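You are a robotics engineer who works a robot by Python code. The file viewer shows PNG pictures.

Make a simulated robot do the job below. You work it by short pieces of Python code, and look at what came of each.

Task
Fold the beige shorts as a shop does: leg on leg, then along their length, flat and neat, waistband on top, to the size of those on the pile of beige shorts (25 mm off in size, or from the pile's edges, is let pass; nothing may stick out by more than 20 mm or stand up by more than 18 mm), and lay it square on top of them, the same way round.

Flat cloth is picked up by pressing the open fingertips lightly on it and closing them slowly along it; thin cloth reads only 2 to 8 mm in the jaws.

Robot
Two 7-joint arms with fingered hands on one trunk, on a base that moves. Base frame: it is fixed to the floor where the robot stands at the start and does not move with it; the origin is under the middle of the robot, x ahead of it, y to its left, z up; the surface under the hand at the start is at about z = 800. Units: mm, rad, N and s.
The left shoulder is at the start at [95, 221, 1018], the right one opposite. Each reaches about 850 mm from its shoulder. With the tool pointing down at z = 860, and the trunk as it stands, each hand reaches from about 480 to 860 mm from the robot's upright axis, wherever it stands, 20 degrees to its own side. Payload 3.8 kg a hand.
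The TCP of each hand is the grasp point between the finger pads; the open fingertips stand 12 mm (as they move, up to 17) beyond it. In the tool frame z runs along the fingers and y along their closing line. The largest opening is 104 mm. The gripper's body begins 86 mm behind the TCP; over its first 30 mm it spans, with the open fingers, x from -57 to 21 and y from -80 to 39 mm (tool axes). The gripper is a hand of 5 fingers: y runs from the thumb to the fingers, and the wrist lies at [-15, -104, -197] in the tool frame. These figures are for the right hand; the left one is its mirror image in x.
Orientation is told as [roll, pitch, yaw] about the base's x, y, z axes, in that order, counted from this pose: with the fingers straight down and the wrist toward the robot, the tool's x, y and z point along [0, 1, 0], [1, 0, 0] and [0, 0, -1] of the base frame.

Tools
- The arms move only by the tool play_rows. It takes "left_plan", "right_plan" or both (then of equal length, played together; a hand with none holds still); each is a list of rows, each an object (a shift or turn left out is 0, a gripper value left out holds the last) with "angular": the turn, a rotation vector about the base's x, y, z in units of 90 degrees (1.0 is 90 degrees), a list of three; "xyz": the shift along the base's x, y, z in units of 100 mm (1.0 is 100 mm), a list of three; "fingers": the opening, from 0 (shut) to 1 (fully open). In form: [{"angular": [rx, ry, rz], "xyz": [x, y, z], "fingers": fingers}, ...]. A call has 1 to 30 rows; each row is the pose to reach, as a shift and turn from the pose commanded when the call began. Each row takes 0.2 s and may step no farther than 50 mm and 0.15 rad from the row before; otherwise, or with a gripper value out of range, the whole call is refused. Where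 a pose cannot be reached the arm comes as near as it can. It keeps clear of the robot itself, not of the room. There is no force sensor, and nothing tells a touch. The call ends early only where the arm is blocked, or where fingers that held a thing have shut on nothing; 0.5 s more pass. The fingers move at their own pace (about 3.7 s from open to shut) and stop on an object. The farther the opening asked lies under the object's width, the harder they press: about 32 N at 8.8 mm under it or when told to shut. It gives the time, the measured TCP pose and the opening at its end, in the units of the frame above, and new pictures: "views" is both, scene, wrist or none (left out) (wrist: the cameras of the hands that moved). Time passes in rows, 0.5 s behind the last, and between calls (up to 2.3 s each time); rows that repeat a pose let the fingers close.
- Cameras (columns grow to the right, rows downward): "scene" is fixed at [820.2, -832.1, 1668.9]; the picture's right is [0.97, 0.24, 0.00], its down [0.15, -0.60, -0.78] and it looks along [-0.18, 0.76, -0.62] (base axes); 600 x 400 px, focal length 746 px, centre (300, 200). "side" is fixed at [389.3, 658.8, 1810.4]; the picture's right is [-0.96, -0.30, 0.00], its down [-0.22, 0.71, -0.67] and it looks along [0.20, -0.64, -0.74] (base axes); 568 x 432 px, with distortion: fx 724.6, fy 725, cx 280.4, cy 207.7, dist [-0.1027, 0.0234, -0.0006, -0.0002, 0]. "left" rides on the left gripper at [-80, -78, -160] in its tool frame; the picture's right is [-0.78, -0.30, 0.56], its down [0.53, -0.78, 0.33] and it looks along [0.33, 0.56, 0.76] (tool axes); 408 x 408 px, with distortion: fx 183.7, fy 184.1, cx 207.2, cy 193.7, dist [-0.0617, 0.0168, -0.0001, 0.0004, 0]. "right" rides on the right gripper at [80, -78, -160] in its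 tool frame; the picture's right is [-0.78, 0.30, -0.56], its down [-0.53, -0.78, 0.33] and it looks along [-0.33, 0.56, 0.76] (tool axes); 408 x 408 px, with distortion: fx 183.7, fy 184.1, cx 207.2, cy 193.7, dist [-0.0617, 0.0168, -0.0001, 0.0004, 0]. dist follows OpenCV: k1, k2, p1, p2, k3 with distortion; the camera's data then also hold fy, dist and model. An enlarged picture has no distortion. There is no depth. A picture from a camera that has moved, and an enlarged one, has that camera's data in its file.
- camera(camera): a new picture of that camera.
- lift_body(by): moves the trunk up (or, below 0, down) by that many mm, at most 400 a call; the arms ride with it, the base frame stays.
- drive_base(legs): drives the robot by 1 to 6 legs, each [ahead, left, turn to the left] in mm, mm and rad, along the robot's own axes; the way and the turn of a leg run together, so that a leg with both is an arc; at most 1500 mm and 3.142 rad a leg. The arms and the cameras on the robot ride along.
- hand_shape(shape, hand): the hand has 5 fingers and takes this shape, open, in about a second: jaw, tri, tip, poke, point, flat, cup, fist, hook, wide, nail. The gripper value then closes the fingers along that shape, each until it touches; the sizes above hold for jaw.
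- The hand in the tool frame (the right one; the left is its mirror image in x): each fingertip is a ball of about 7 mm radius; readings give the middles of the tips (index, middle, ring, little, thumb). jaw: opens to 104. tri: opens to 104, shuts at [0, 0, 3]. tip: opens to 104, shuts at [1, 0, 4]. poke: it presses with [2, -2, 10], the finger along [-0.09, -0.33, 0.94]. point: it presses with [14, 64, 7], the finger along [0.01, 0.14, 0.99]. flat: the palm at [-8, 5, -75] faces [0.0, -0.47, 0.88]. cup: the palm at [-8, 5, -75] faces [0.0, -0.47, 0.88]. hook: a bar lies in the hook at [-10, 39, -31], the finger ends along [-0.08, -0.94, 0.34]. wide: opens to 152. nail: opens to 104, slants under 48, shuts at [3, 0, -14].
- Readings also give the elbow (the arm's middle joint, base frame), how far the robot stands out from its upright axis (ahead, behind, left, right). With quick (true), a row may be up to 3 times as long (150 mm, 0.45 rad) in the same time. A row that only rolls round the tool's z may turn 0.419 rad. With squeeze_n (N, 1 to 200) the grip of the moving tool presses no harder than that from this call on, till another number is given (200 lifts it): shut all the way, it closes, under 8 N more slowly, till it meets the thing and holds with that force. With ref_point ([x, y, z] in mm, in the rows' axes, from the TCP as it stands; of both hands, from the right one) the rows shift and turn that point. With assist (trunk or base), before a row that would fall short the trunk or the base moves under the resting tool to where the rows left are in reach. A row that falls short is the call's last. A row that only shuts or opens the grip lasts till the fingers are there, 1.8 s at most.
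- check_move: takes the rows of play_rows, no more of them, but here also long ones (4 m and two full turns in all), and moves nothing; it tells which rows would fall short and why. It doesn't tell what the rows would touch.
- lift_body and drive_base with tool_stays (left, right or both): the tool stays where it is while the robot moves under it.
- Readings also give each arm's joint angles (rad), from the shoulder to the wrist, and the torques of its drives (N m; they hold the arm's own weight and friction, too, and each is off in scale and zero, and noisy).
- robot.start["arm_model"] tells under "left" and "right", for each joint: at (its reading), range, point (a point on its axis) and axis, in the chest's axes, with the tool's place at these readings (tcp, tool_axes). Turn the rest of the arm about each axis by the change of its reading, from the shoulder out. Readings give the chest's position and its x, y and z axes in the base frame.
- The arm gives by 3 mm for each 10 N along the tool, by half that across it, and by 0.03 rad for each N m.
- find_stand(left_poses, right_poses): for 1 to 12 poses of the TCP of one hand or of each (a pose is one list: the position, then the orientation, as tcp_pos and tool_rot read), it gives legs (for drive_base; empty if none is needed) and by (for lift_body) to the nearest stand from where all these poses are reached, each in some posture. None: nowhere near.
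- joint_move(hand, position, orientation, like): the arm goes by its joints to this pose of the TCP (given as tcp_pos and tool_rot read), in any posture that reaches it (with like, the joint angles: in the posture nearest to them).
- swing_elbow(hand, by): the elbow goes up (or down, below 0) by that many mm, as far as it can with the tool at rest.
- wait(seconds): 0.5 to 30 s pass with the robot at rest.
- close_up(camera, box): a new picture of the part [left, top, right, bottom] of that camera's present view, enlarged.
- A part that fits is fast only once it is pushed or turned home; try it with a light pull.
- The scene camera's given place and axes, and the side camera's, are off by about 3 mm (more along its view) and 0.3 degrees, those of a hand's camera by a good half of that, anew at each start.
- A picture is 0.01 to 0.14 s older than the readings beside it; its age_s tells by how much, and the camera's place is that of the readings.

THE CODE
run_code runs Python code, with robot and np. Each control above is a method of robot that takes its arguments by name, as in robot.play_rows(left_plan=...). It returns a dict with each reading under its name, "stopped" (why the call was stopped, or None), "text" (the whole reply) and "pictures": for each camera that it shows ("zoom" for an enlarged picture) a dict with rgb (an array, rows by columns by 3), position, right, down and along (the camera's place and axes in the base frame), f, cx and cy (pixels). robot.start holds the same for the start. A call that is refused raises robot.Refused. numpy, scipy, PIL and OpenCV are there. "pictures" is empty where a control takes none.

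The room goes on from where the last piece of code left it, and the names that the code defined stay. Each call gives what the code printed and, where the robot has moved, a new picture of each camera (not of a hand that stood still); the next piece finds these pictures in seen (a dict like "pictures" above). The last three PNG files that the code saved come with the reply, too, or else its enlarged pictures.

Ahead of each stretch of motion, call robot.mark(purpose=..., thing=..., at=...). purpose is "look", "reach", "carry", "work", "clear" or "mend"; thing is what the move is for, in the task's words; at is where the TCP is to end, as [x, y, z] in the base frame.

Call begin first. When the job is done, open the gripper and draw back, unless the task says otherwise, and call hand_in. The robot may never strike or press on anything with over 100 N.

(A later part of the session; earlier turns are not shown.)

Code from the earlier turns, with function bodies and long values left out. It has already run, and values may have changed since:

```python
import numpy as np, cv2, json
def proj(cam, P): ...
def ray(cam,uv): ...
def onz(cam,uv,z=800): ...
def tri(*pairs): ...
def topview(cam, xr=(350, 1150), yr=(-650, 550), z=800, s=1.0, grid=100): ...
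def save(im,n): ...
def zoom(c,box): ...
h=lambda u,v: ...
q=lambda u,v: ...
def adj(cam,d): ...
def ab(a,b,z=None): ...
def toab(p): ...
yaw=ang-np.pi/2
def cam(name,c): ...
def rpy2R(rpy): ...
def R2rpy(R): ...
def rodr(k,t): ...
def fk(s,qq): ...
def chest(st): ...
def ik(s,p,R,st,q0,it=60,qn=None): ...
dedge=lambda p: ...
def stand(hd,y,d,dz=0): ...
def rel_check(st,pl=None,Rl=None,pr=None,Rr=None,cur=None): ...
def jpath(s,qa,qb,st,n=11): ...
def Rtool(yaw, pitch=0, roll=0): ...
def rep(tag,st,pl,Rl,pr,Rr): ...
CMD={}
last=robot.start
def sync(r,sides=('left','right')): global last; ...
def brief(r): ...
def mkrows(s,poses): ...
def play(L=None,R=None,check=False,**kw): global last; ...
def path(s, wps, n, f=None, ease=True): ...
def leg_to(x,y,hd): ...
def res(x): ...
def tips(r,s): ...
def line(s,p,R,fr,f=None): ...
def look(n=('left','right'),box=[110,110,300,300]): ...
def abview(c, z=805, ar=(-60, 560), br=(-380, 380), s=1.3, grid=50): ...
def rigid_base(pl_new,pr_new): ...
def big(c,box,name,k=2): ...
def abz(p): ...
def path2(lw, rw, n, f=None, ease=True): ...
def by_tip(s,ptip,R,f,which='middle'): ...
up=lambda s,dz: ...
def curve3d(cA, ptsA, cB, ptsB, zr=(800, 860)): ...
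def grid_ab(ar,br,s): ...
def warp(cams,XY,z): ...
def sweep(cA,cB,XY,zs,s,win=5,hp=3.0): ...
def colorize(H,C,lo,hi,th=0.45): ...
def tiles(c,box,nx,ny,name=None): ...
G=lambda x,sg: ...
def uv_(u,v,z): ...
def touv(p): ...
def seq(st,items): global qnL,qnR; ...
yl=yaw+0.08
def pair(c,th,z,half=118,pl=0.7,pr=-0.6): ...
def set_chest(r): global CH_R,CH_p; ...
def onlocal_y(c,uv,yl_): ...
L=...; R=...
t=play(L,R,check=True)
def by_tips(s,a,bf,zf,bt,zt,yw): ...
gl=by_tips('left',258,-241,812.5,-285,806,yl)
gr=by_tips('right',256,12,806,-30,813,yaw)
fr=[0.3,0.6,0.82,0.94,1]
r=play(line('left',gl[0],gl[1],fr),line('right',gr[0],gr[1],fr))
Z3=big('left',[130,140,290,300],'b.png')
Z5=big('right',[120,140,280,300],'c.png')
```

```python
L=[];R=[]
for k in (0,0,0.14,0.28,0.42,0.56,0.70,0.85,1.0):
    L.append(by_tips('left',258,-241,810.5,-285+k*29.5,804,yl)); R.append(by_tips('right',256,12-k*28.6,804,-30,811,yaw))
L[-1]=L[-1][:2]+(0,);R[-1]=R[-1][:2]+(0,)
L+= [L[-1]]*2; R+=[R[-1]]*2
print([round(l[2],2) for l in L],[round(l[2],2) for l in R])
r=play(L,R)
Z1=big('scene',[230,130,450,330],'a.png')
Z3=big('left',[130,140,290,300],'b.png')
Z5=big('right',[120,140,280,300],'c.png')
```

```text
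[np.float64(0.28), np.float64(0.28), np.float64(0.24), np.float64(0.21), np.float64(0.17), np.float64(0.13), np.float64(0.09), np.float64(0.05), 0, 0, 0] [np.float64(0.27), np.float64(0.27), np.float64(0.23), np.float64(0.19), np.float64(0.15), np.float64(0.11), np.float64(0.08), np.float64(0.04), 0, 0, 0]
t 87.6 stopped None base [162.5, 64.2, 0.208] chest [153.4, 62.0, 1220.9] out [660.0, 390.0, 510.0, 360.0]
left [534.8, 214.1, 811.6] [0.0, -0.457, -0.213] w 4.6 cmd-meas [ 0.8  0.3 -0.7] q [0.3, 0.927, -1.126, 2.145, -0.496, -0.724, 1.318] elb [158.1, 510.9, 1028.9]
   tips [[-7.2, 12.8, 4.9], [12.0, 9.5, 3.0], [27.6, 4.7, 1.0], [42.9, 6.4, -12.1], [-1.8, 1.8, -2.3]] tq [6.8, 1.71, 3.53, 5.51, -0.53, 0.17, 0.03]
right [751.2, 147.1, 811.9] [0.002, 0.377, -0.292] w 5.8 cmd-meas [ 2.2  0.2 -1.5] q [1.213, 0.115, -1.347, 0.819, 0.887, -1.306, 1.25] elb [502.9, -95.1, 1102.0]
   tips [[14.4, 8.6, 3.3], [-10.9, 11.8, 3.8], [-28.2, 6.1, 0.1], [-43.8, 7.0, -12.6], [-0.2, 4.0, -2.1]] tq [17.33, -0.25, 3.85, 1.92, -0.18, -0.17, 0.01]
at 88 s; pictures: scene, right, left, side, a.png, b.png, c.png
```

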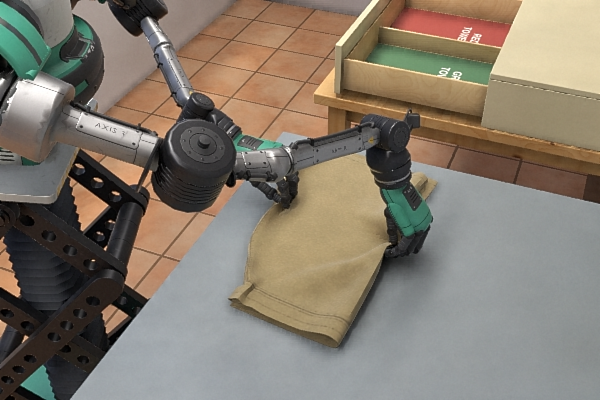

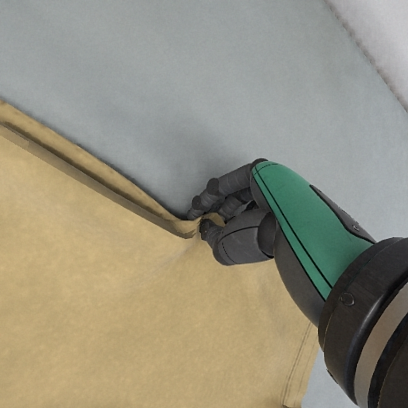

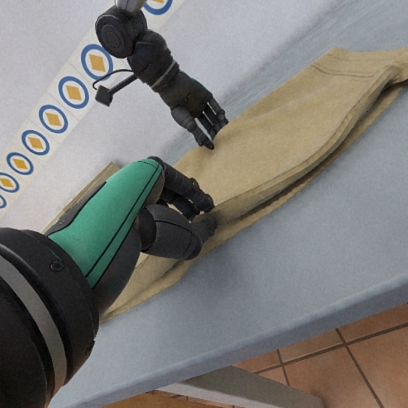

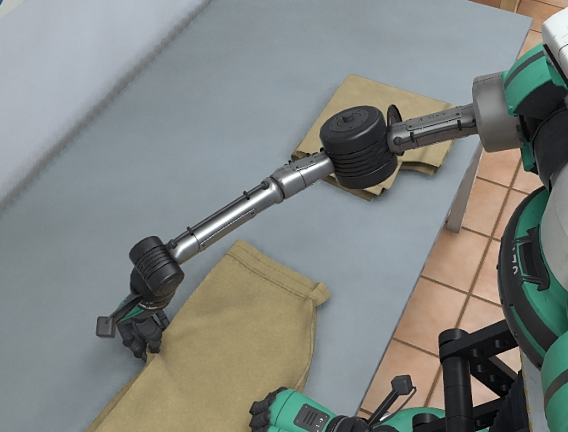

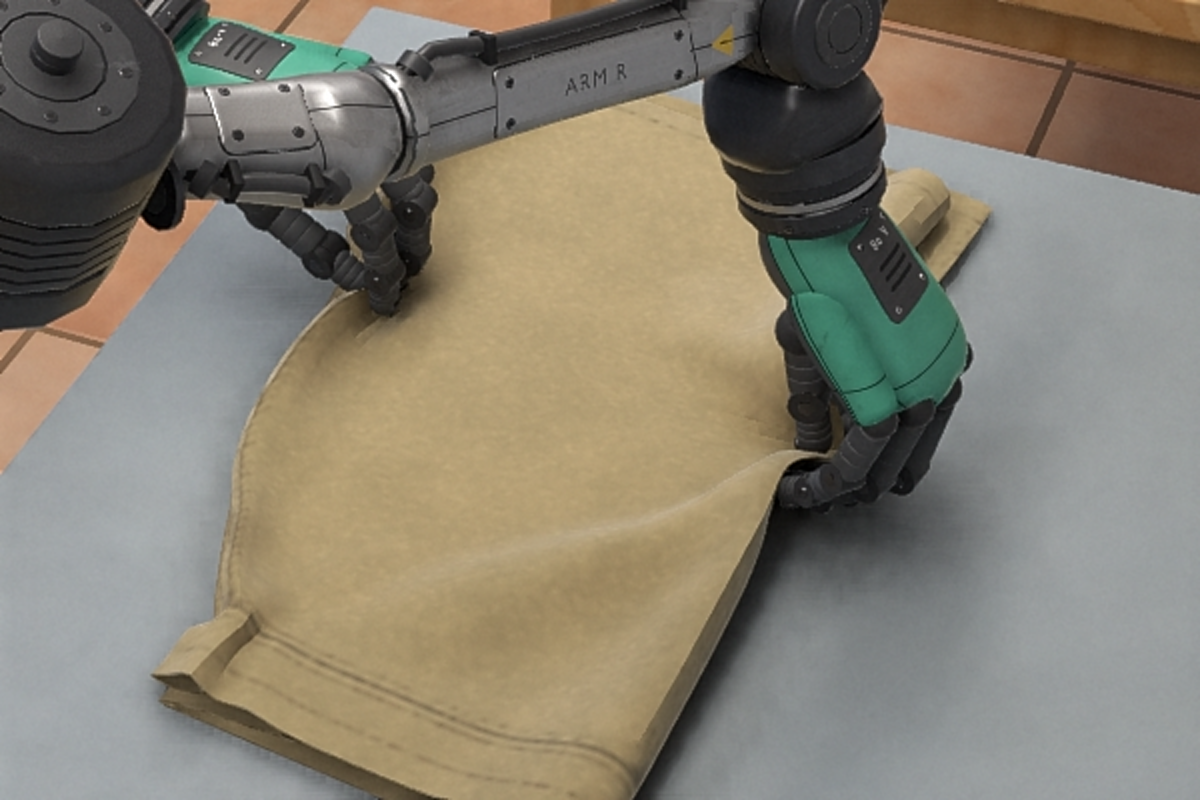

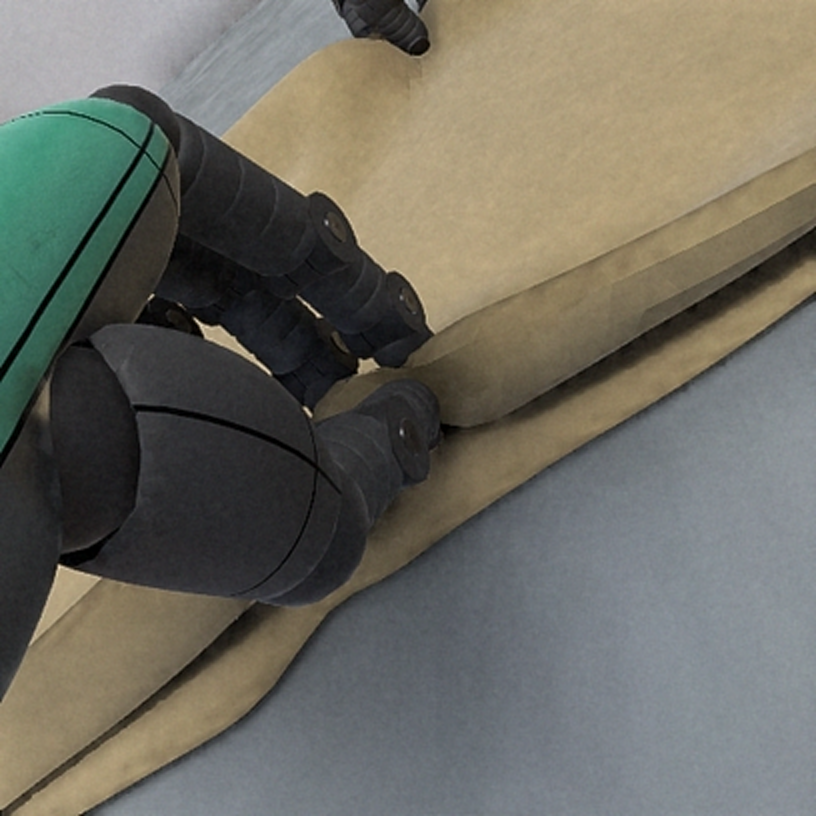

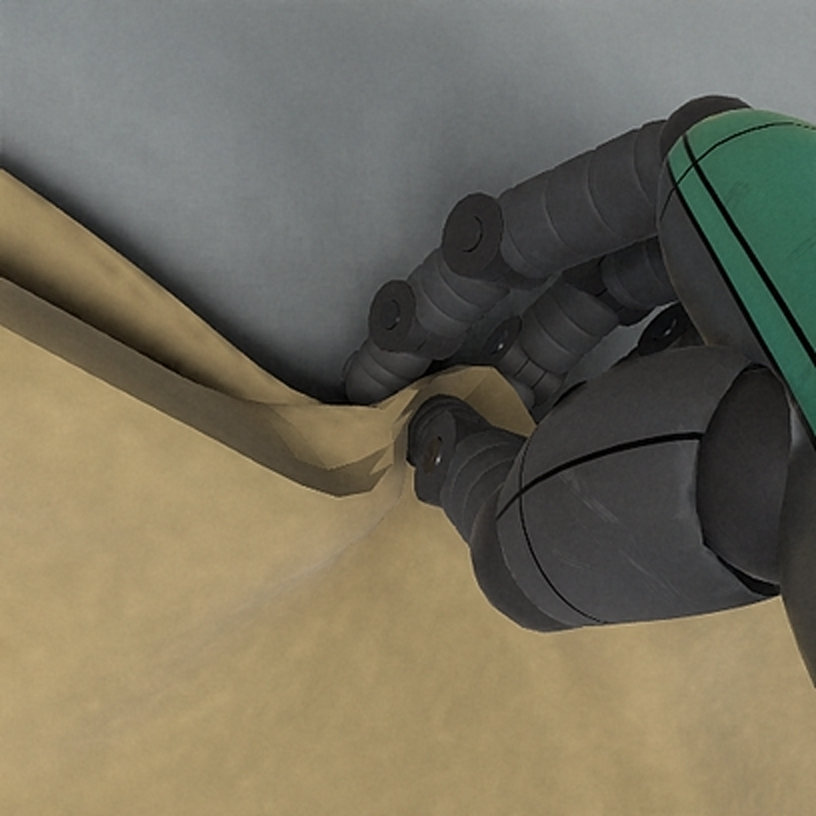

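```python
def cam_at(Zref,ref,pos,rpy,s='left'):
    Ra=rpy2R(ref[s+'_tool_rot']); Rb_=rpy2R(rpy); M=Rb_@Ra.T; c={k:v for k,v in Zref.items() if k not in('rgb','g')}
    c['position']=np.array(pos)+M@(Zref['position']-ref[s+'_tcp_pos'])
    for k in('right','down','along'): c[k]=M@Zref[k]
    return c
Ch=cam_at(Z3,last,[521.6,216.5,842.0],[0.002,-0.136,-0.213]); Cd=cam_at(Z3,last,[521.0,216.9,813.7],[-0.002,-0.159,-0.213])
eh=[h(*p) for p in [(140,812),(340,700),(388,638),(490,560),(640,450),(812,312)]]
ed=[h(*p) for p in [(30,816),(262,680),(468,496),(640,358),(816,208)]]
en=[h(*p) for p in [(85,816),(255,705),(335,610),(560,460),(816,297)]]
print('hover-now',curve3d(Ch,[eh[0],eh[4],eh[5]],Z3,en,zr=(780,830)))
print('hover-down',curve3d(Ch,[eh[4]],Cd,ed,zr=(780,830)))
print('down-now',curve3d(Cd,[ed[3],ed[4]],Z3,en,zr=(780,830)))
p,e=tri((Ch,h(345,698)),(Z3,h(250,712))); print('notch corner',abz(p),p[2],e)
print([ (abz(t).tolist()) for t in tips(last,'left')])
Z1=big('scene',[240,170,320,225],'a.png')
```

```text
hover-now [([410.0, -297.0, 780.0], np.float64(26.9)), ([219.0, -271.0, 810.0], np.float64(0.1)), ([176.0, -254.0, 800.0], np.float64(0.0))]
hover-down [([220.0, -268.0, 804.0], np.float64(0.0))]
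down-now [([205.0, -267.0, 808.0], np.float64(0.0)), ([165.0, -247.0, 796.0], np.float64(9.9))]
notch corner [ 305. -294.  806.] 805.5581907378033 [3.859030308464319, 3.8590303084644657]
[[251.0, -236.0, 813.0], [270.0, -241.0, 813.0], [285.0, -248.0, 813.0], [300.0, -253.0, 825.0], [255.0, -249.0, 814.0]]
at 88 s; pictures: a.png
```

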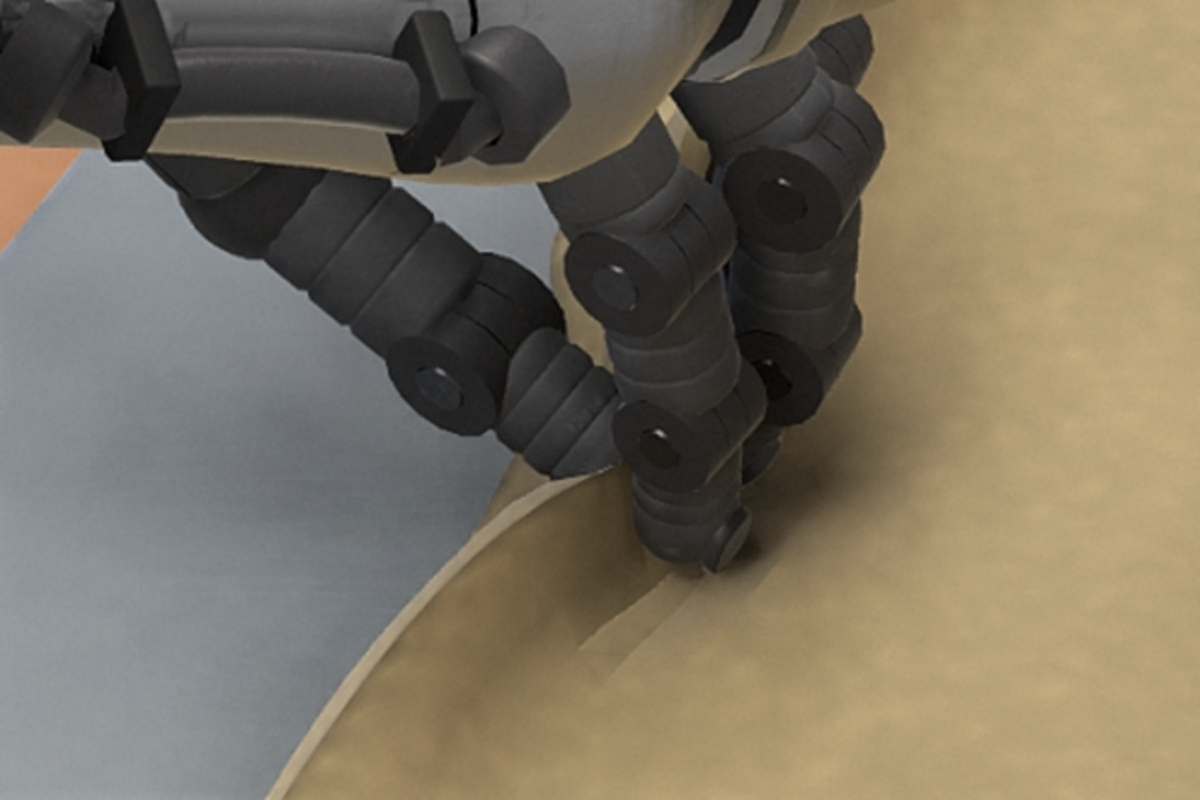

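```python
robot.mark(purpose='mend',thing='beige shorts: grip both legs at the outer edge',at=[float(v) for v in ab(258,-230,812)])
L=[]
for bf,zf,bt,zt in [(-240,813,-259,808),(-240,816,-265,810),(-239,818,-270,812),(-238,820,-275,813),(-236,821,-278,814),(-233,821,-281,814),(-229,821,-283,814),(-225,820,-285,813),(-223,817,-286,810),(-223,813,-286,806),(-223,810,-286,804)]:
    L.append(by_tips('left',258,bf,zf,bt,zt,yl))
print([round(l[2],2) for l in L])
r=play(L,None)
Z3=big('left',[130,140,290,300],'b.png')
```

```text
[np.float64(0.04), np.float64(0.1), np.float64(0.16), np.float64(0.22), np.float64(0.27), np.float64(0.32), np.float64(0.38), np.float64(0.44), np.float64(0.47), np.float64(0.47), np.float64(0.46)]
Traceback (most recent call last):
  File "code59", line 7, in <module>
    r=play(L,None)
  File "code13", line 27, in play
    r=robot.play_rows(**a,**kw); last=r
Refused: row 1 steps farther than a row can; nothing moved
at 88 s; pictures: scene, side
```

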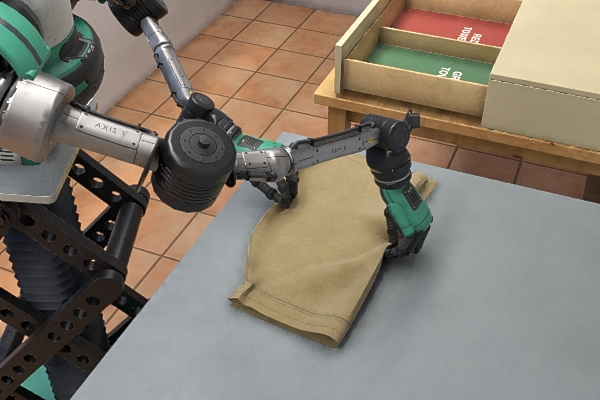

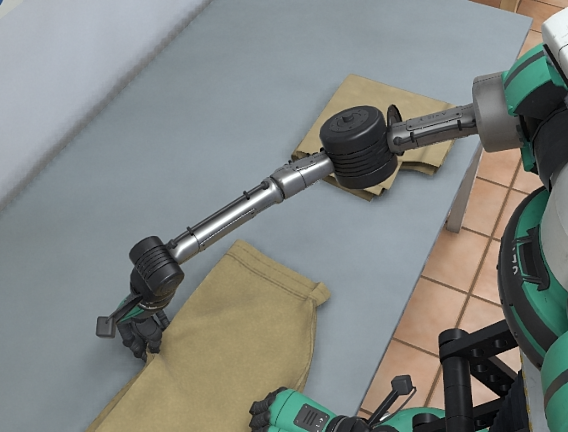

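```python
L=[]
for bf,zf,bt,zt in [(-241,812,-259,806),(-241,812.5,-264,807.5),(-241,813,-269,809.5),(-240.5,815,-274,812),(-239,818,-278,814),(-236,820,-281,815),(-231,821,-283,815),(-226,820,-284,814),(-223,817,-286,811),(-223,813,-286,807),(-223,810,-286,804)]:
    L.append(by_tips('left',258,bf,zf,bt,zt,yl))
print([round(R2rpy(l[1])[1],2) for l in L])
r=play(L,None)
Z3=big('left',[130,140,290,300],'b.png')
```

```text
[np.float64(-0.35), np.float64(-0.24), np.float64(-0.15), np.float64(-0.11), np.float64(-0.12), np.float64(-0.12), np.float64(-0.13), np.float64(-0.11), np.float64(-0.1), np.float64(-0.1), np.float64(-0.1)]
t 90.1 stopped None base [162.5, 64.2, 0.208] chest [153.4, 61.9, 1220.9] out [660.0, 390.0, 500.0, 360.0]
left [530.0, 213.2, 812.7] [0.0, -0.107, -0.215] w 46.2 cmd-meas [ 0.4  0.9 -1.9] q [0.564, 0.876, -1.192, 2.161, 0.173, -0.997, 0.949] elb [210.0, 510.9, 1040.0]
   tips [[-5.8, 31.0, 3.2], [11.6, 30.8, 3.8], [27.8, 31.9, 1.3], [43.6, 34.1, -12.6], [0.5, -32.2, 3.5]] tq [6.9, 1.18, 3.8, 4.13, -0.51, 0.34, 0.01]
right [751.2, 146.8, 812.0] [0.0, 0.377, -0.293] w 5.8 cmd-meas [ 2.2  0.5 -1.6] q [1.213, 0.115, -1.349, 0.819, 0.887, -1.306, 1.25] elb [502.9, -95.1, 1102.0]
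   tips [[14.4, 8.6, 3.3], [-10.9, 11.8, 3.8], [-28.2, 6.1, 0.1], [-43.8, 7.0, -12.6], [0.0, 3.0, -3.7]] tq [17.2, -0.8, 3.93, 1.58, -0.25, 0.0, -0.02]
at 90 s; pictures: scene, left, side, b.png
```

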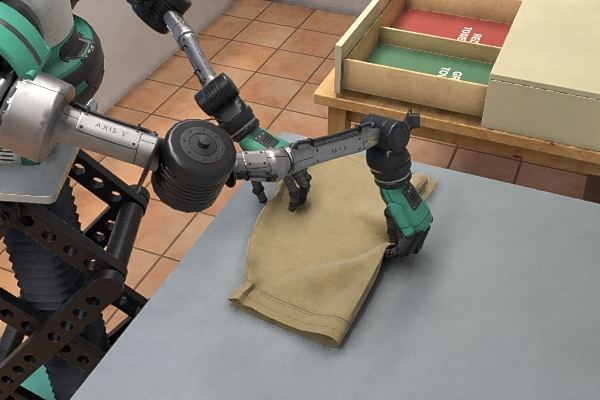

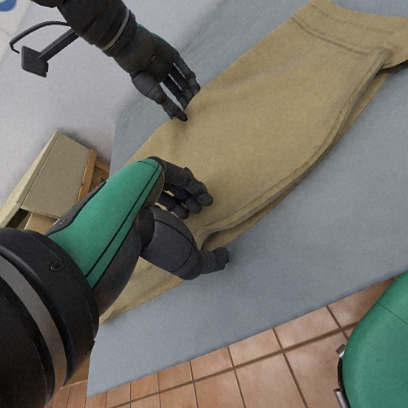

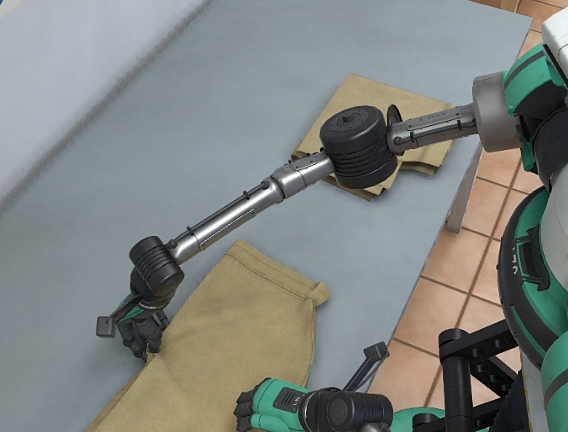

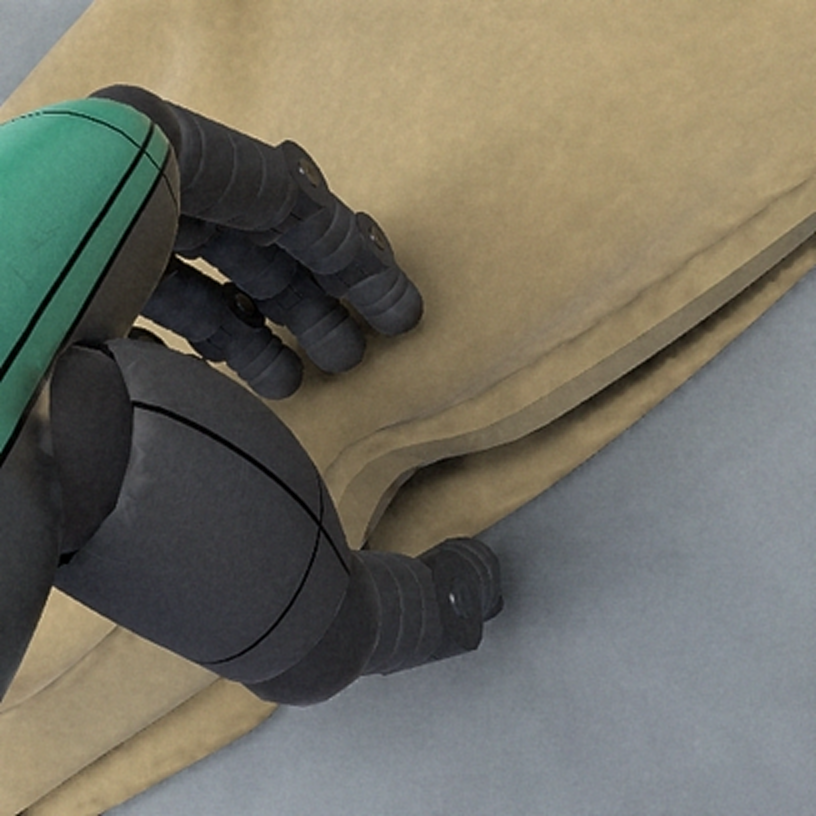

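```python
L=[by_tips('left',258,-223,809.5,bt,803.3,yl) for bt in (-282,-277.5,-273,-268.5,-264,-259.5,-255,-251)]
r=play(L,None)
Z3=big('left',[130,140,290,300],'b.png')
Z1=big('scene',[240,170,320,225],'a.png')
```

```text
t 92.2 stopped None base [162.5, 64.2, 0.208] chest [153.2, 61.9, 1220.9] out [660.0, 390.0, 500.0, 360.0]
left [546.2, 210.4, 811.2] [0.0, -0.239, -0.213] w 11.5 cmd-meas [ 0.8  0.1 -1. ] q [0.494, 0.869, -1.169, 2.129, -0.023, -0.883, 1.033] elb [198.9, 506.9, 1031.9]
   tips [[-6.6, 12.7, 4.1], [10.7, 11.7, 3.7], [27.8, 9.3, 0.7], [43.3, 10.1, -11.9], [-1.8, -1.0, -0.7]] tq [7.6, 1.86, 4.3, 5.44, -0.67, 0.43, 0.12]
right [751.6, 147.8, 813.0] [0.002, 0.375, -0.291] w 2.5 cmd-meas [ 1.8 -0.5 -2.6] q [1.215, 0.113, -1.347, 0.817, 0.887, -1.306, 1.25] elb [502.9, -95.1, 1102.0]
   tips [[8.9, 9.1, 4.2], [-12.9, 12.0, 4.4], [-28.3, 3.3, 1.1], [-42.3, 5.8, -11.5], [-2.9, 4.2, -2.3]] tq [16.35, -0.62, 3.49, 1.49, -0.17, -0.21, -0.03]
at 93 s; pictures: scene, right, left, side, b.png, a.png
```

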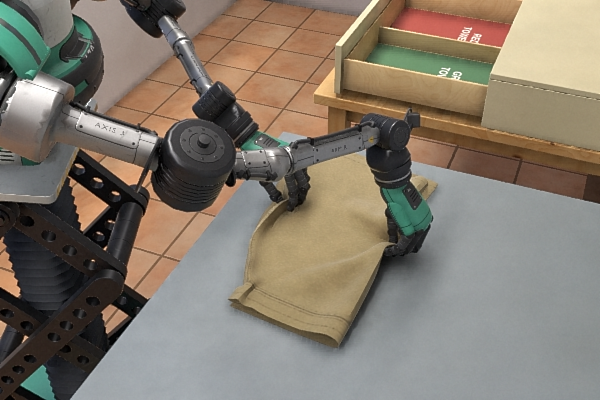

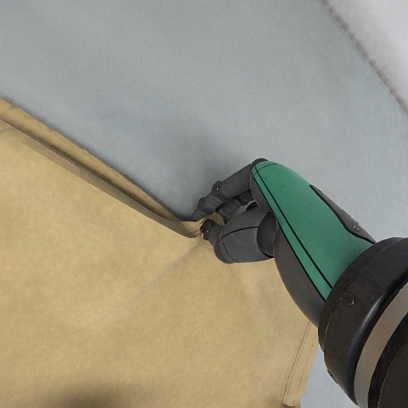

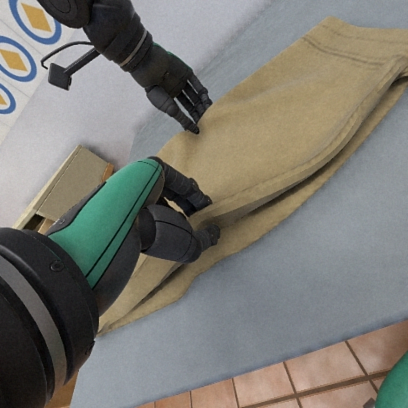

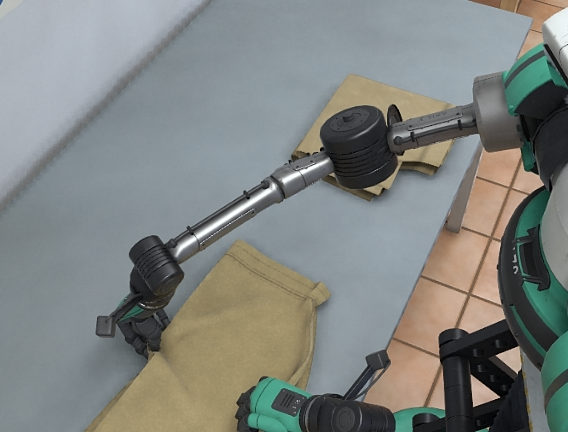

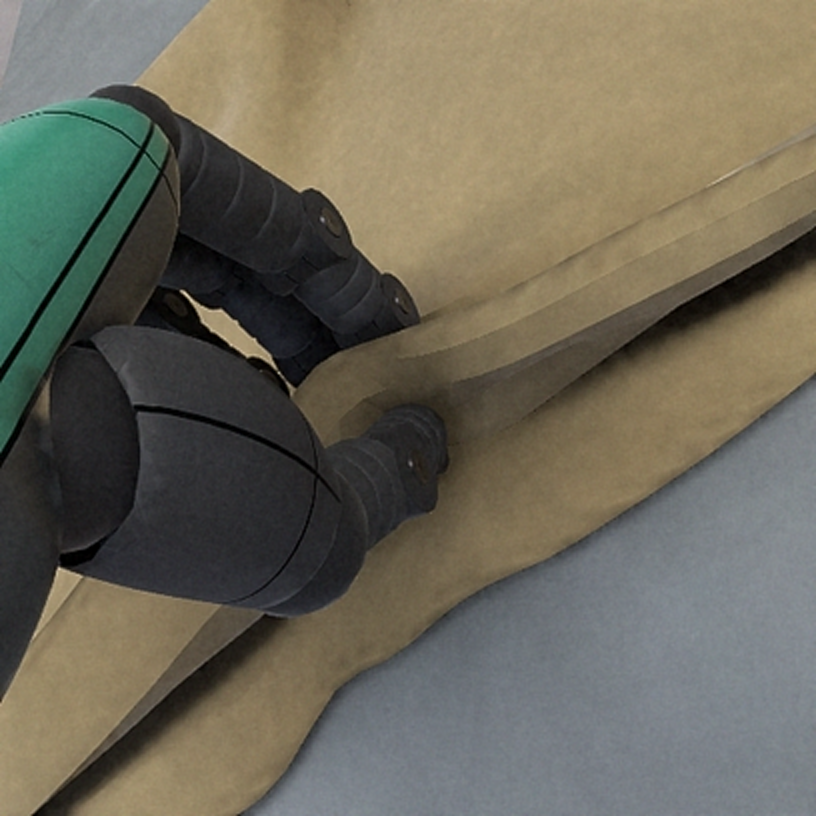

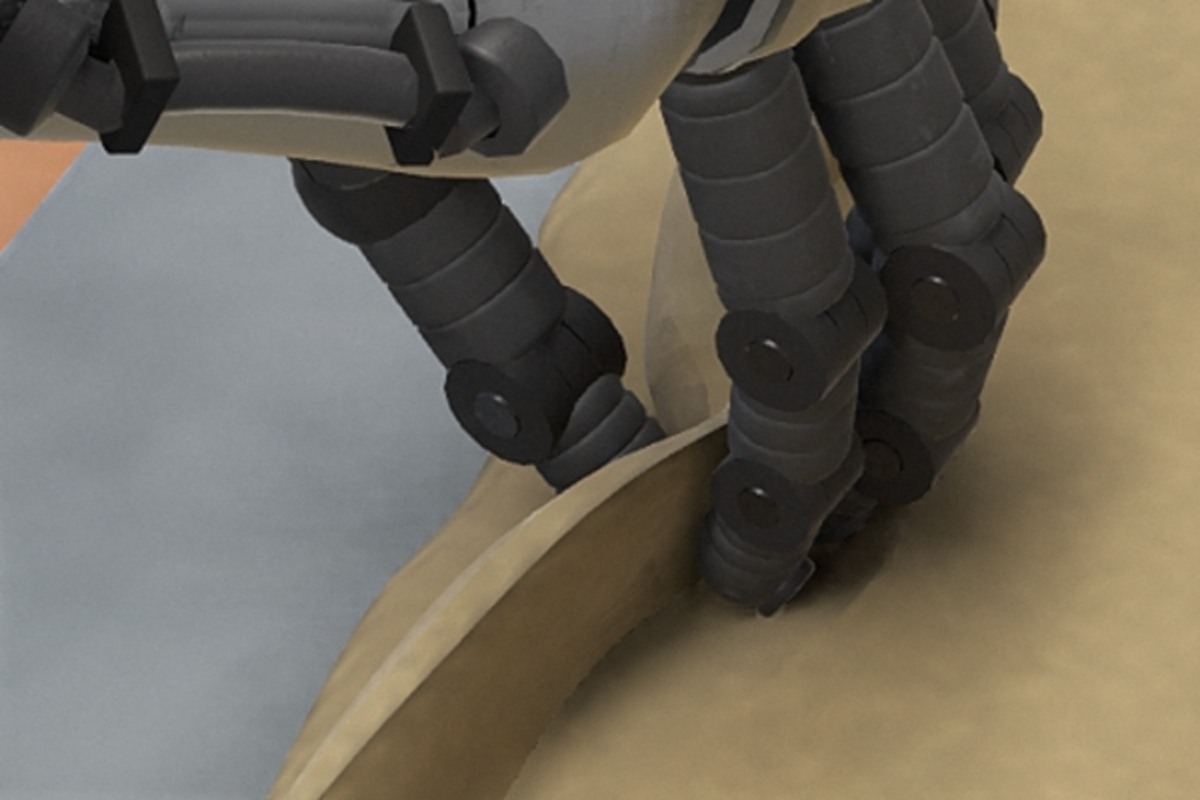

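```python
S3=(*last['robot x, y, heading'],0); set_chest(last)
pR_=CMD['right']
for yw in (73,82,90):
    qnL=np.array(last['left_joint angles']); qnR=np.array(last['right_joint angles'])
    seq(S3,[(yw,ab(270,-272,850),Rtool(np.radians(yw/2),0),*pR_),(yw,ab(278,-274,812),Rtool(np.radians(yw),0),*pR_),
      ('lift',ab(278,-268,950),Rtool(np.radians(yw),0),ab(256,-24,950),Rtool(yaw,-0.38)),
      ('top',ab(290,-250,1110),Rtool(np.radians(yw-10),0.1),ab(230,-12,1110),Rtool(yaw-0.17,-0.3))])
L=path('left',[(ab(262,-258,845),Rtool(0.1,0.15)),(ab(278,-274,845),Rtool(np.radians(82),0))],18)
L+=[(ab(278,-274,812),Rtool(np.radians(82),0),None)]
t=play(L,None,check=True)
```

```text
73 | L 0 [ 0.1   0.27 -0.68  2.17 -0.36 -1.74  1.04] [166. 351. 933.] | R 0 [ 1.22  0.1  -1.35  0.78  0.9  -1.3   1.23] [ 502.  -90. 1103.]
73 | L 0 [-0.01 -0.17 -0.51  1.89 -0.86 -1.79  1.32] [163. 225. 932.] | R 0 [ 1.22  0.1  -1.35  0.78  0.9  -1.3   1.23] [ 502.  -90. 1103.]
lift | L 5 [ 0.12 -0.37 -0.51  2.09 -1.1  -1.98  0.96] [208. 177. 953.] | R 0 [ 1.53  0.23 -1.53  1.05  1.21 -1.47  1.34] [ 529. -124. 1187.]
top | L 48 [ 0.38 -0.37 -0.58  2.23 -1.18 -1.98  0.58] [272. 189. 972.] | R 0 [ 1.92  0.29 -1.69  1.12  1.48 -1.63  1.48] [ 521. -142. 1295.]
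82 | L 0 [-0.01  0.08 -0.59  2.15 -0.55 -1.69  0.93] [146. 293. 925.] | R 0 [ 1.22  0.1  -1.35  0.78  0.9  -1.3   1.23] [ 502.  -90. 1103.]
82 | L 0 [ 0.03 -0.23 -0.48  1.83 -0.91 -1.86  1.43] [176. 212. 936.] | R 0 [ 1.22  0.1  -1.35  0.78  0.9  -1.3   1.23] [ 502.  -90. 1103.]
lift | L 19 [ 0.1  -0.37 -0.51  2.07 -1.14 -1.98  1.1 ] [203. 176. 952.] | R 0 [ 1.53  0.23 -1.53  1.05  1.21 -1.47  1.34] [ 529. -124. 1187.]
top | L 59 [ 0.36 -0.37 -0.59  2.19 -1.26 -1.98  0.7 ] [269. 188. 970.] | R 0 [ 1.92  0.29 -1.69  1.12  1.48 -1.63  1.48] [ 521. -142. 1295.]
90 | L 0 [-0.04 -0.01 -0.56  2.13 -0.65 -1.69  0.93] [143. 266. 925.] | R 0 [ 1.22  0.1  -1.35  0.78  0.9  -1.3   1.23] [ 502.  -90. 1103.]
90 | L 0 [ 0.06 -0.27 -0.45  1.77 -0.94 -1.92  1.53] [188. 202. 940.] | R 0 [ 1.22  0.1  -1.35  0.78  0.9  -1.3   1.23] [ 502.  -90. 1103.]
lift | L 33 [ 0.09 -0.37 -0.51  2.05 -1.16 -1.98  1.22] [200. 176. 952.] | R 0 [ 1.53  0.23 -1.53  1.05  1.21 -1.47  1.34] [ 529. -124. 1187.]
top | L 71 [ 0.35 -0.37 -0.59  2.17 -1.32 -1.98  0.79] [267. 188. 969.] | R 0 [ 1.92  0.29 -1.69  1.12  1.48 -1.63  1.48] [ 521. -142. 1295.]
every row is in reach
left fingertips at the last pose, as now bent (base frame): [[524.0, 251.0, 808.0], [508.0, 254.0, 808.0], [490.0, 253.0, 811.0], [476.0, 257.0, 824.0], [516.0, 234.0, 810.0]]
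at 93 s; pictures: scene, side
```

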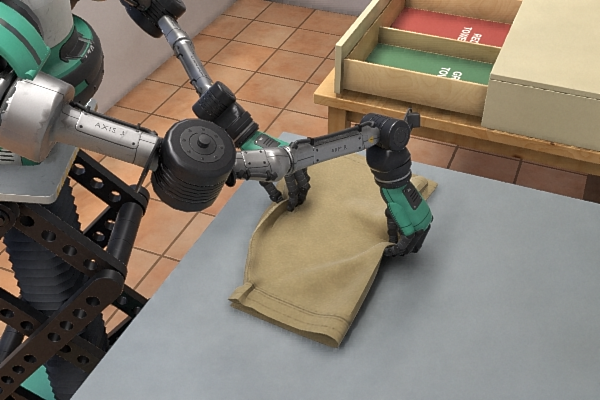

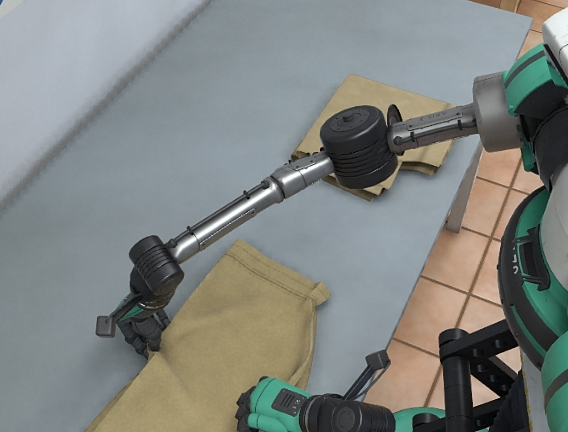

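```python
ywL=np.radians(80)
PL0=ab(278,-272,812); PR0=CMD['right'][0].copy(); PR0[2]=812
def carry(c,dth,z,pl=0.0,pr=-0.38,k=1.0):
    c0=(PL0[:2]+PR0[:2])/2; Rz=rodr([0,0,1],dth)[:2,:2]
    return (np.r_[c+k*Rz@(PL0[:2]-c0),z],Rtool(ywL+dth,pl)),(np.r_[c+k*Rz@(PR0[:2]-c0),z],Rtool(yaw+dth,pr))
c0=(PL0[:2]+PR0[:2])/2; print(c0)
W=[carry(c0,0,950),carry(c0,-0.05,1060,0.1,-0.3),carry(c0+[0,-10],-0.35,1110,0.1,-0.3),carry(c0+[0,-20],-0.7,1110,0,-0.3),carry(c0+[0,-30],-1.04,1110,0,-0.3)]
L=path('left',[(ab(262,-258,845),Rtool(0.1,0.15)),(ab(278,-274,845),Rtool(ywL,0))],14)+[(PL0,Rtool(ywL,0))]+[w[0] for w in W]
R=[CMD['right']]*15+[w[1] for w in W]
t=play(L,R,check=True)
```

```text
[636.66 194.03]
every row is in reach
left fingertips at the last pose, as now bent (base frame): [[629.0, 286.0, 1106.0], [624.0, 303.0, 1106.0], [615.0, 317.0, 1109.0], [611.0, 332.0, 1122.0], [610.0, 286.0, 1108.0]]
right fingertips at the last pose, as now bent (base frame): [[666.0, 34.0, 1103.0], [645.0, 27.0, 1102.0], [628.0, 30.0, 1108.0], [614.0, 22.0, 1120.0], [652.0, 35.0, 1111.0]]
at 93 s; pictures: scene, side
```

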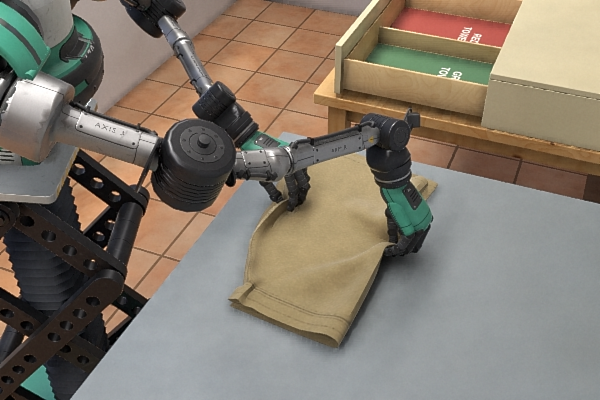

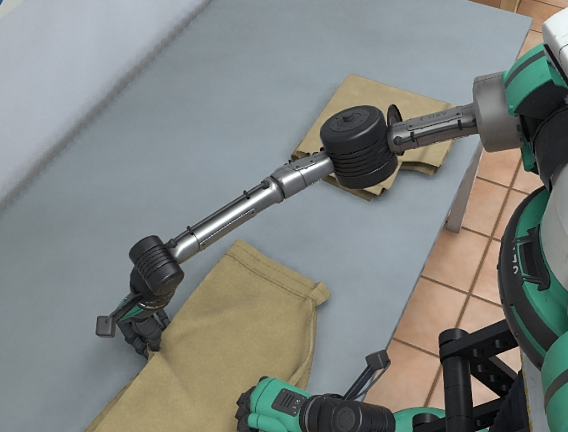

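```python
robot.mark(purpose='mend',thing='beige shorts: grip the lower leg at the outer edge',at=[float(v) for v in PL0])
L=[by_tips('left',258,*w,yl) for w in [(-223,811,-255,807),(-222,812,-260,810),(-221,815,-264,814),(-220,822,-268,822)]]
keep=CMD['left']; CMD['left']=L[-1][:2]
L+=path('left',[(ab(260,-250,858),Rtool(0.05,0.03)),(ab(272,-270,866),Rtool(0.9,0)),(ab(278,-274,850),Rtool(ywL,0))],20,f=0.5)
CMD['left']=keep
r=play(L,None)
Z3=big('left',[110,110,320,320],'b.png',2.5)
Z1=big('scene',[230,130,350,260],'a.png')
```

```text
t 98.1 stopped None base [162.5, 64.2, 0.208] chest [153.3, 61.7, 1220.4] out [660.0, 390.0, 380.0, 360.0]
left [517.6, 240.6, 850.5] [-0.003, -0.002, 1.396] w 49.9 cmd-meas [ 0.4  0.7 -0.5] q [1.241, 0.475, -1.684, 1.922, 0.831, -2.004, 2.644] elb [370.1, 443.0, 1108.1]
   tips [[-5.6, 33.2, 3.8], [10.9, 33.7, 4.3], [28.0, 35.3, -0.5], [42.6, 34.8, -13.5], [0.6, -33.6, 2.7]] tq [11.94, -2.08, 5.99, 1.9, -0.45, -0.81, 0.09]
right [751.5, 147.4, 813.4] [0.0, 0.375, -0.293] w 1.6 cmd-meas [ 1.9 -0.1 -3. ] q [1.216, 0.115, -1.347, 0.82, 0.885, -1.311, 1.251] elb [502.9, -95.1, 1102.0]
   tips [[8.7, 10.4, 4.8], [-11.8, 13.6, 4.6], [-28.3, 3.3, 1.1], [-43.4, 4.8, -12.8], [-2.9, 4.2, -2.3]] tq [15.83, -0.42, 3.48, 1.63, -0.14, 0.15, 0.05]
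at 98 s; pictures: scene, left, side, b.png, a.png
```

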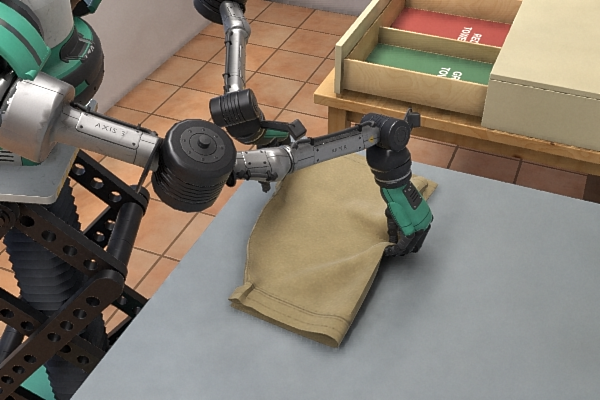

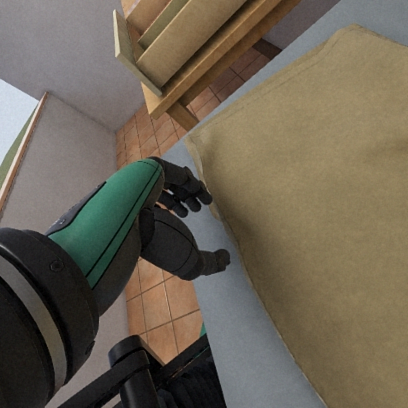

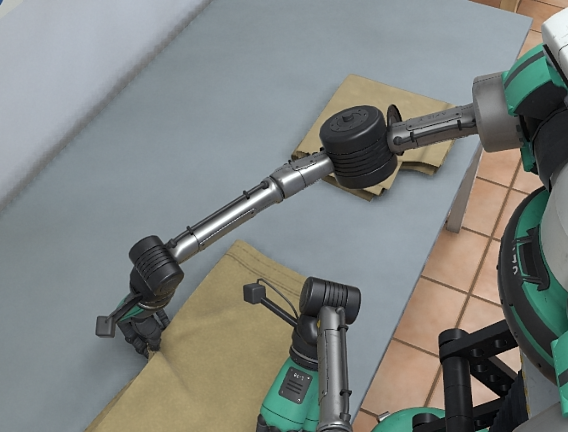

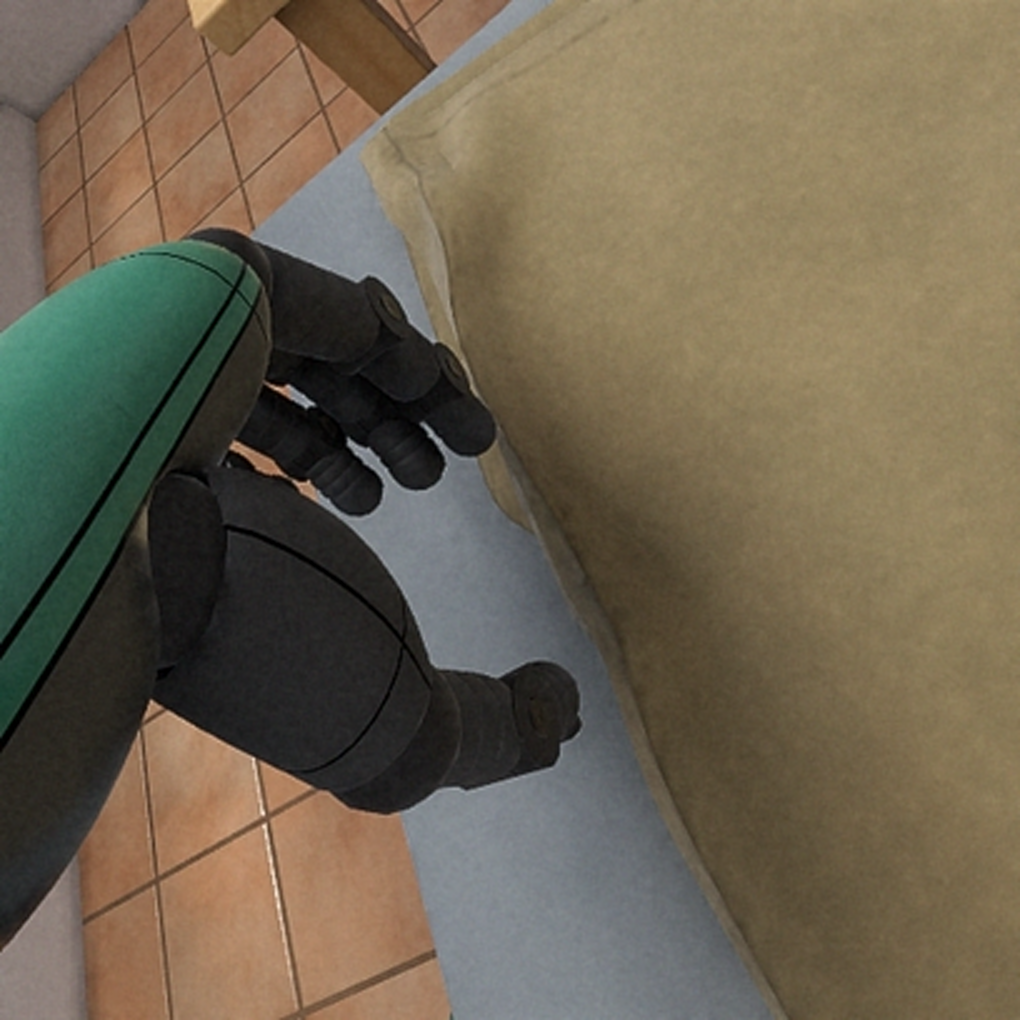

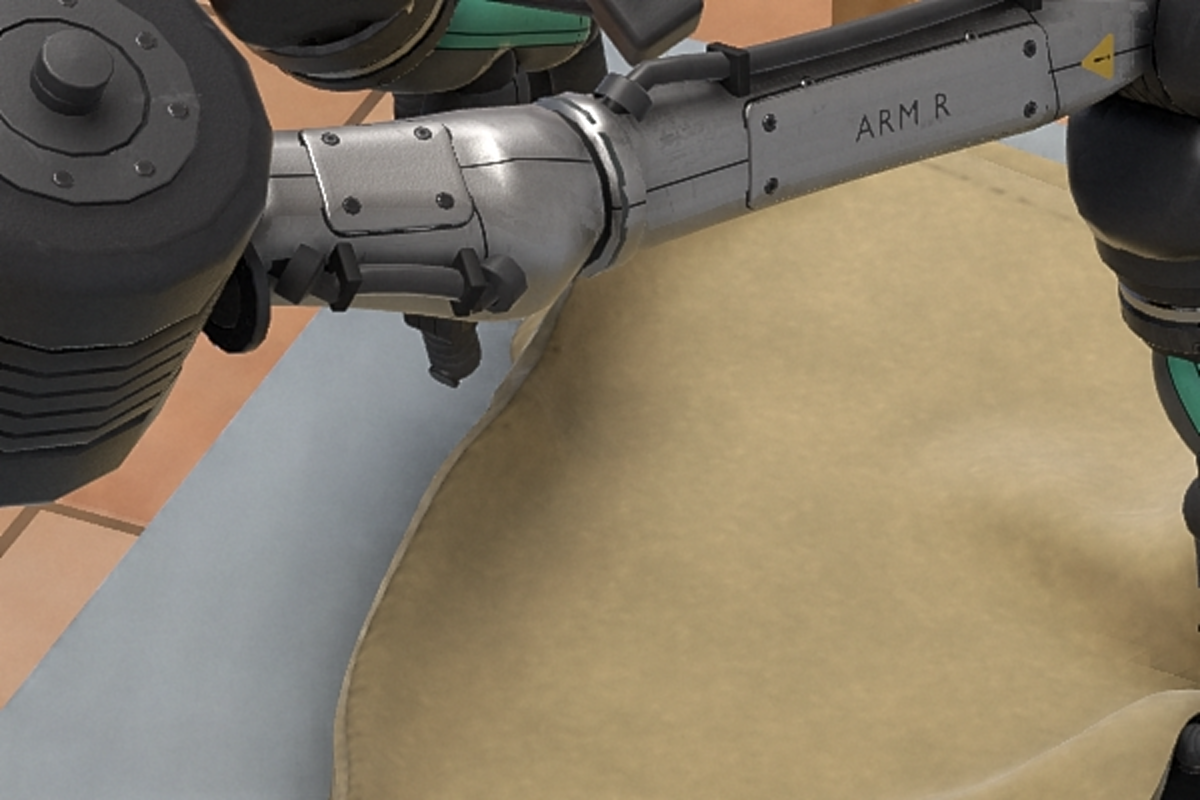

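```python
sil_s=[h(*p) for p in [(555,300),(515,368),(490,410),(465,437),(430,485),(385,570),(350,660),(336,720)]]
print('silhouette',curve3d(Z3,[q(*p) for p in [(560,580),(600,660),(640,770),(700,885),(785,1018)]],cam('scene',Z1),sil_s,zr=(800,850)))
seam_s=[h(*p) for p in [(575,280),(545,350),(505,405),(470,445),(438,490),(392,575),(357,662)]]
print('seam',curve3d(Z3,[q(*p) for p in [(530,490),(575,555),(620,640),(650,750),(700,865)]],cam('scene',Z1),seam_s,zr=(800,850)))
print('lower',[toab(onz(Z3,q(*p),803)).round(0).tolist() for p in [(480,462),(500,508),(530,533)]])
print([abz(t).tolist() for t in tips(last,'left')])
Z9=big('left',[195,190,275,300],'c.png',2.5)
```

```text
silhouette [([283.0, -279.0, 806.0], np.float64(0.0)), ([258.0, -270.0, 814.0], np.float64(0.0)), ([232.0, -268.0, 813.0], np.float64(0.0)), ([207.0, -256.0, 829.0], np.float64(0.0)), ([188.0, -241.0, 850.0], np.float64(1.1))]
seam [([314.0, -283.0, 800.0], np.float64(0.8)), ([282.0, -266.0, 820.0], np.float64(0.0)), ([256.0, -257.0, 830.0], np.float64(0.0)), ([234.0, -262.0, 820.0], np.float64(0.0)), ([211.0, -260.0, 816.0], np.float64(0.0))]
lower [[328.0, -296.0], [311.0, -293.0], [300.0, -285.0]]
[[311.0, -273.0, 847.0], [309.0, -289.0, 846.0], [309.0, -306.0, 851.0], [307.0, -321.0, 864.0], [244.0, -271.0, 848.0]]
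at 98 s; pictures: c.png
```

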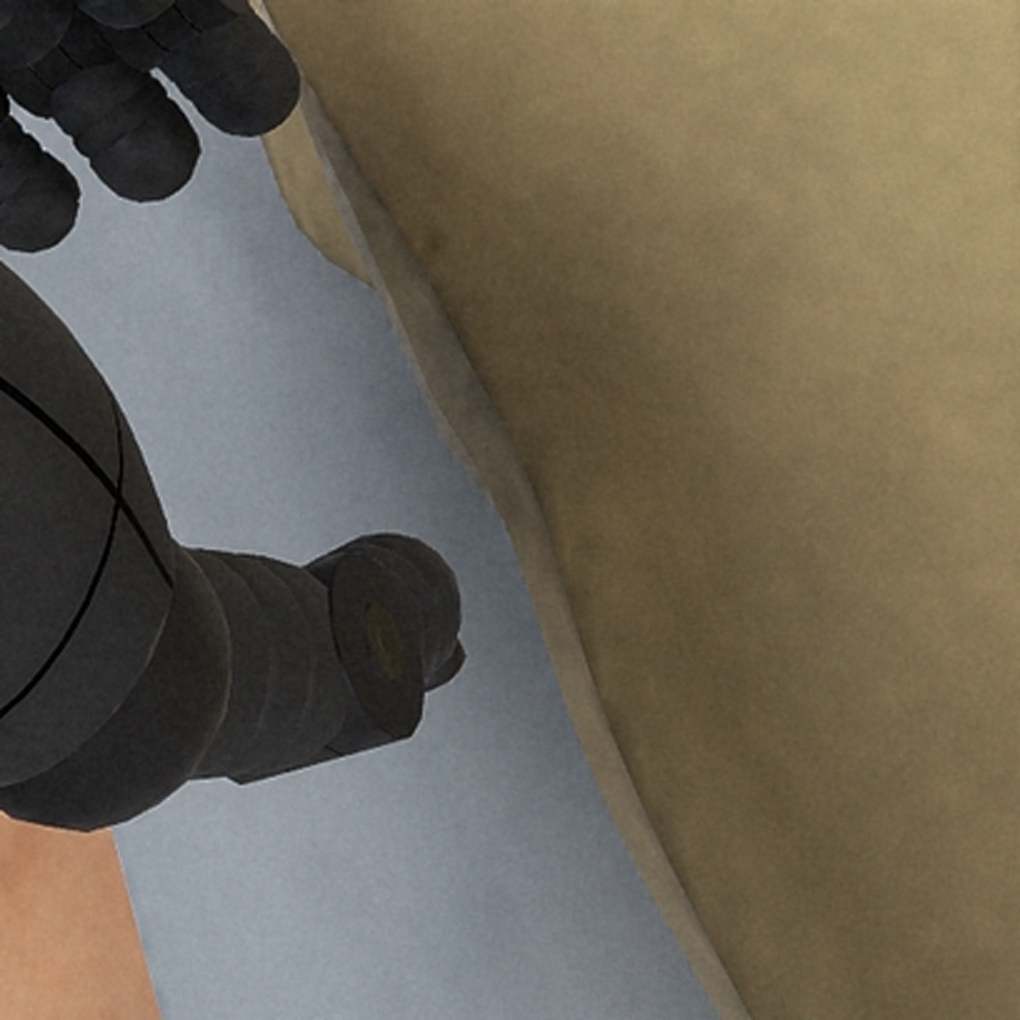

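```python
ywL=np.radians(85); RLw=Rtool(ywL,0); PL0=ab(278,-269,811.3)
L=path('left',[(ab(276,-288,838),RLw),(ab(275,-292,822),RLw),(ab(276,-286,817),RLw),(ab(278,-271,816.5),RLw)],9,f=0.5)+[(ab(278,-269,814),RLw,0.5),(PL0,RLw,0.5)]
t=play(L,None,check=True)
if 'every row' in t:
    r=play(L,None)
    Z3=big('left',[150,150,290,300],'b.png',2.5)
    Z1=big('scene',[230,160,320,230],'a.png')
    print([abz(t).tolist() for t in tips(last,'left')])
```

```text
every row is in reach
left fingertips at the last pose, as now bent (base frame): [[531.0, 272.0, 807.0], [514.0, 273.0, 807.0], [497.0, 276.0, 811.0], [482.0, 278.0, 824.0], [519.0, 206.0, 808.0]]
t 100.6 stopped None base [162.5, 64.2, 0.208] chest [152.9, 61.7, 1221.2] out [660.0, 390.0, 370.0, 360.0]
left [522.1, 239.6, 812.4] [0.0, -0.002, 1.487] w 49.9 cmd-meas [ 0.7  0.3 -1.1] q [1.19, 0.421, -1.716, 1.785, 0.824, -1.95, 2.705] elb [371.1, 428.0, 1093.0]
   tips [[-5.6, 33.2, 3.8], [10.9, 33.7, 4.3], [28.0, 35.3, -0.5], [42.6, 34.8, -13.5], [0.6, -33.6, 2.7]] tq [11.38, -2.12, 4.84, 2.45, -0.31, -0.6, 0.1]
right [751.5, 147.3, 813.4] [0.0, 0.375, -0.293] w 1.6 cmd-meas [ 1.9  0.  -3. ] q [1.215, 0.113, -1.347, 0.815, 0.885, -1.307, 1.25] elb [502.8, -95.1, 1103.1]
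   tips [[8.7, 10.4, 4.8], [-11.8, 13.6, 4.6], [-28.3, 3.3, 1.1], [-43.4, 4.8, -12.8], [-2.9, 4.2, -2.3]] tq [15.62, -1.07, 3.45, 1.29, -0.14, 0.08, -0.01]
[[311.0, -271.0, 809.0], [308.0, -287.0, 808.0], [306.0, -304.0, 813.0], [303.0, -319.0, 826.0], [245.0, -263.0, 810.0]]
at 101 s; pictures: scene, left, side, b.png, a.png
```

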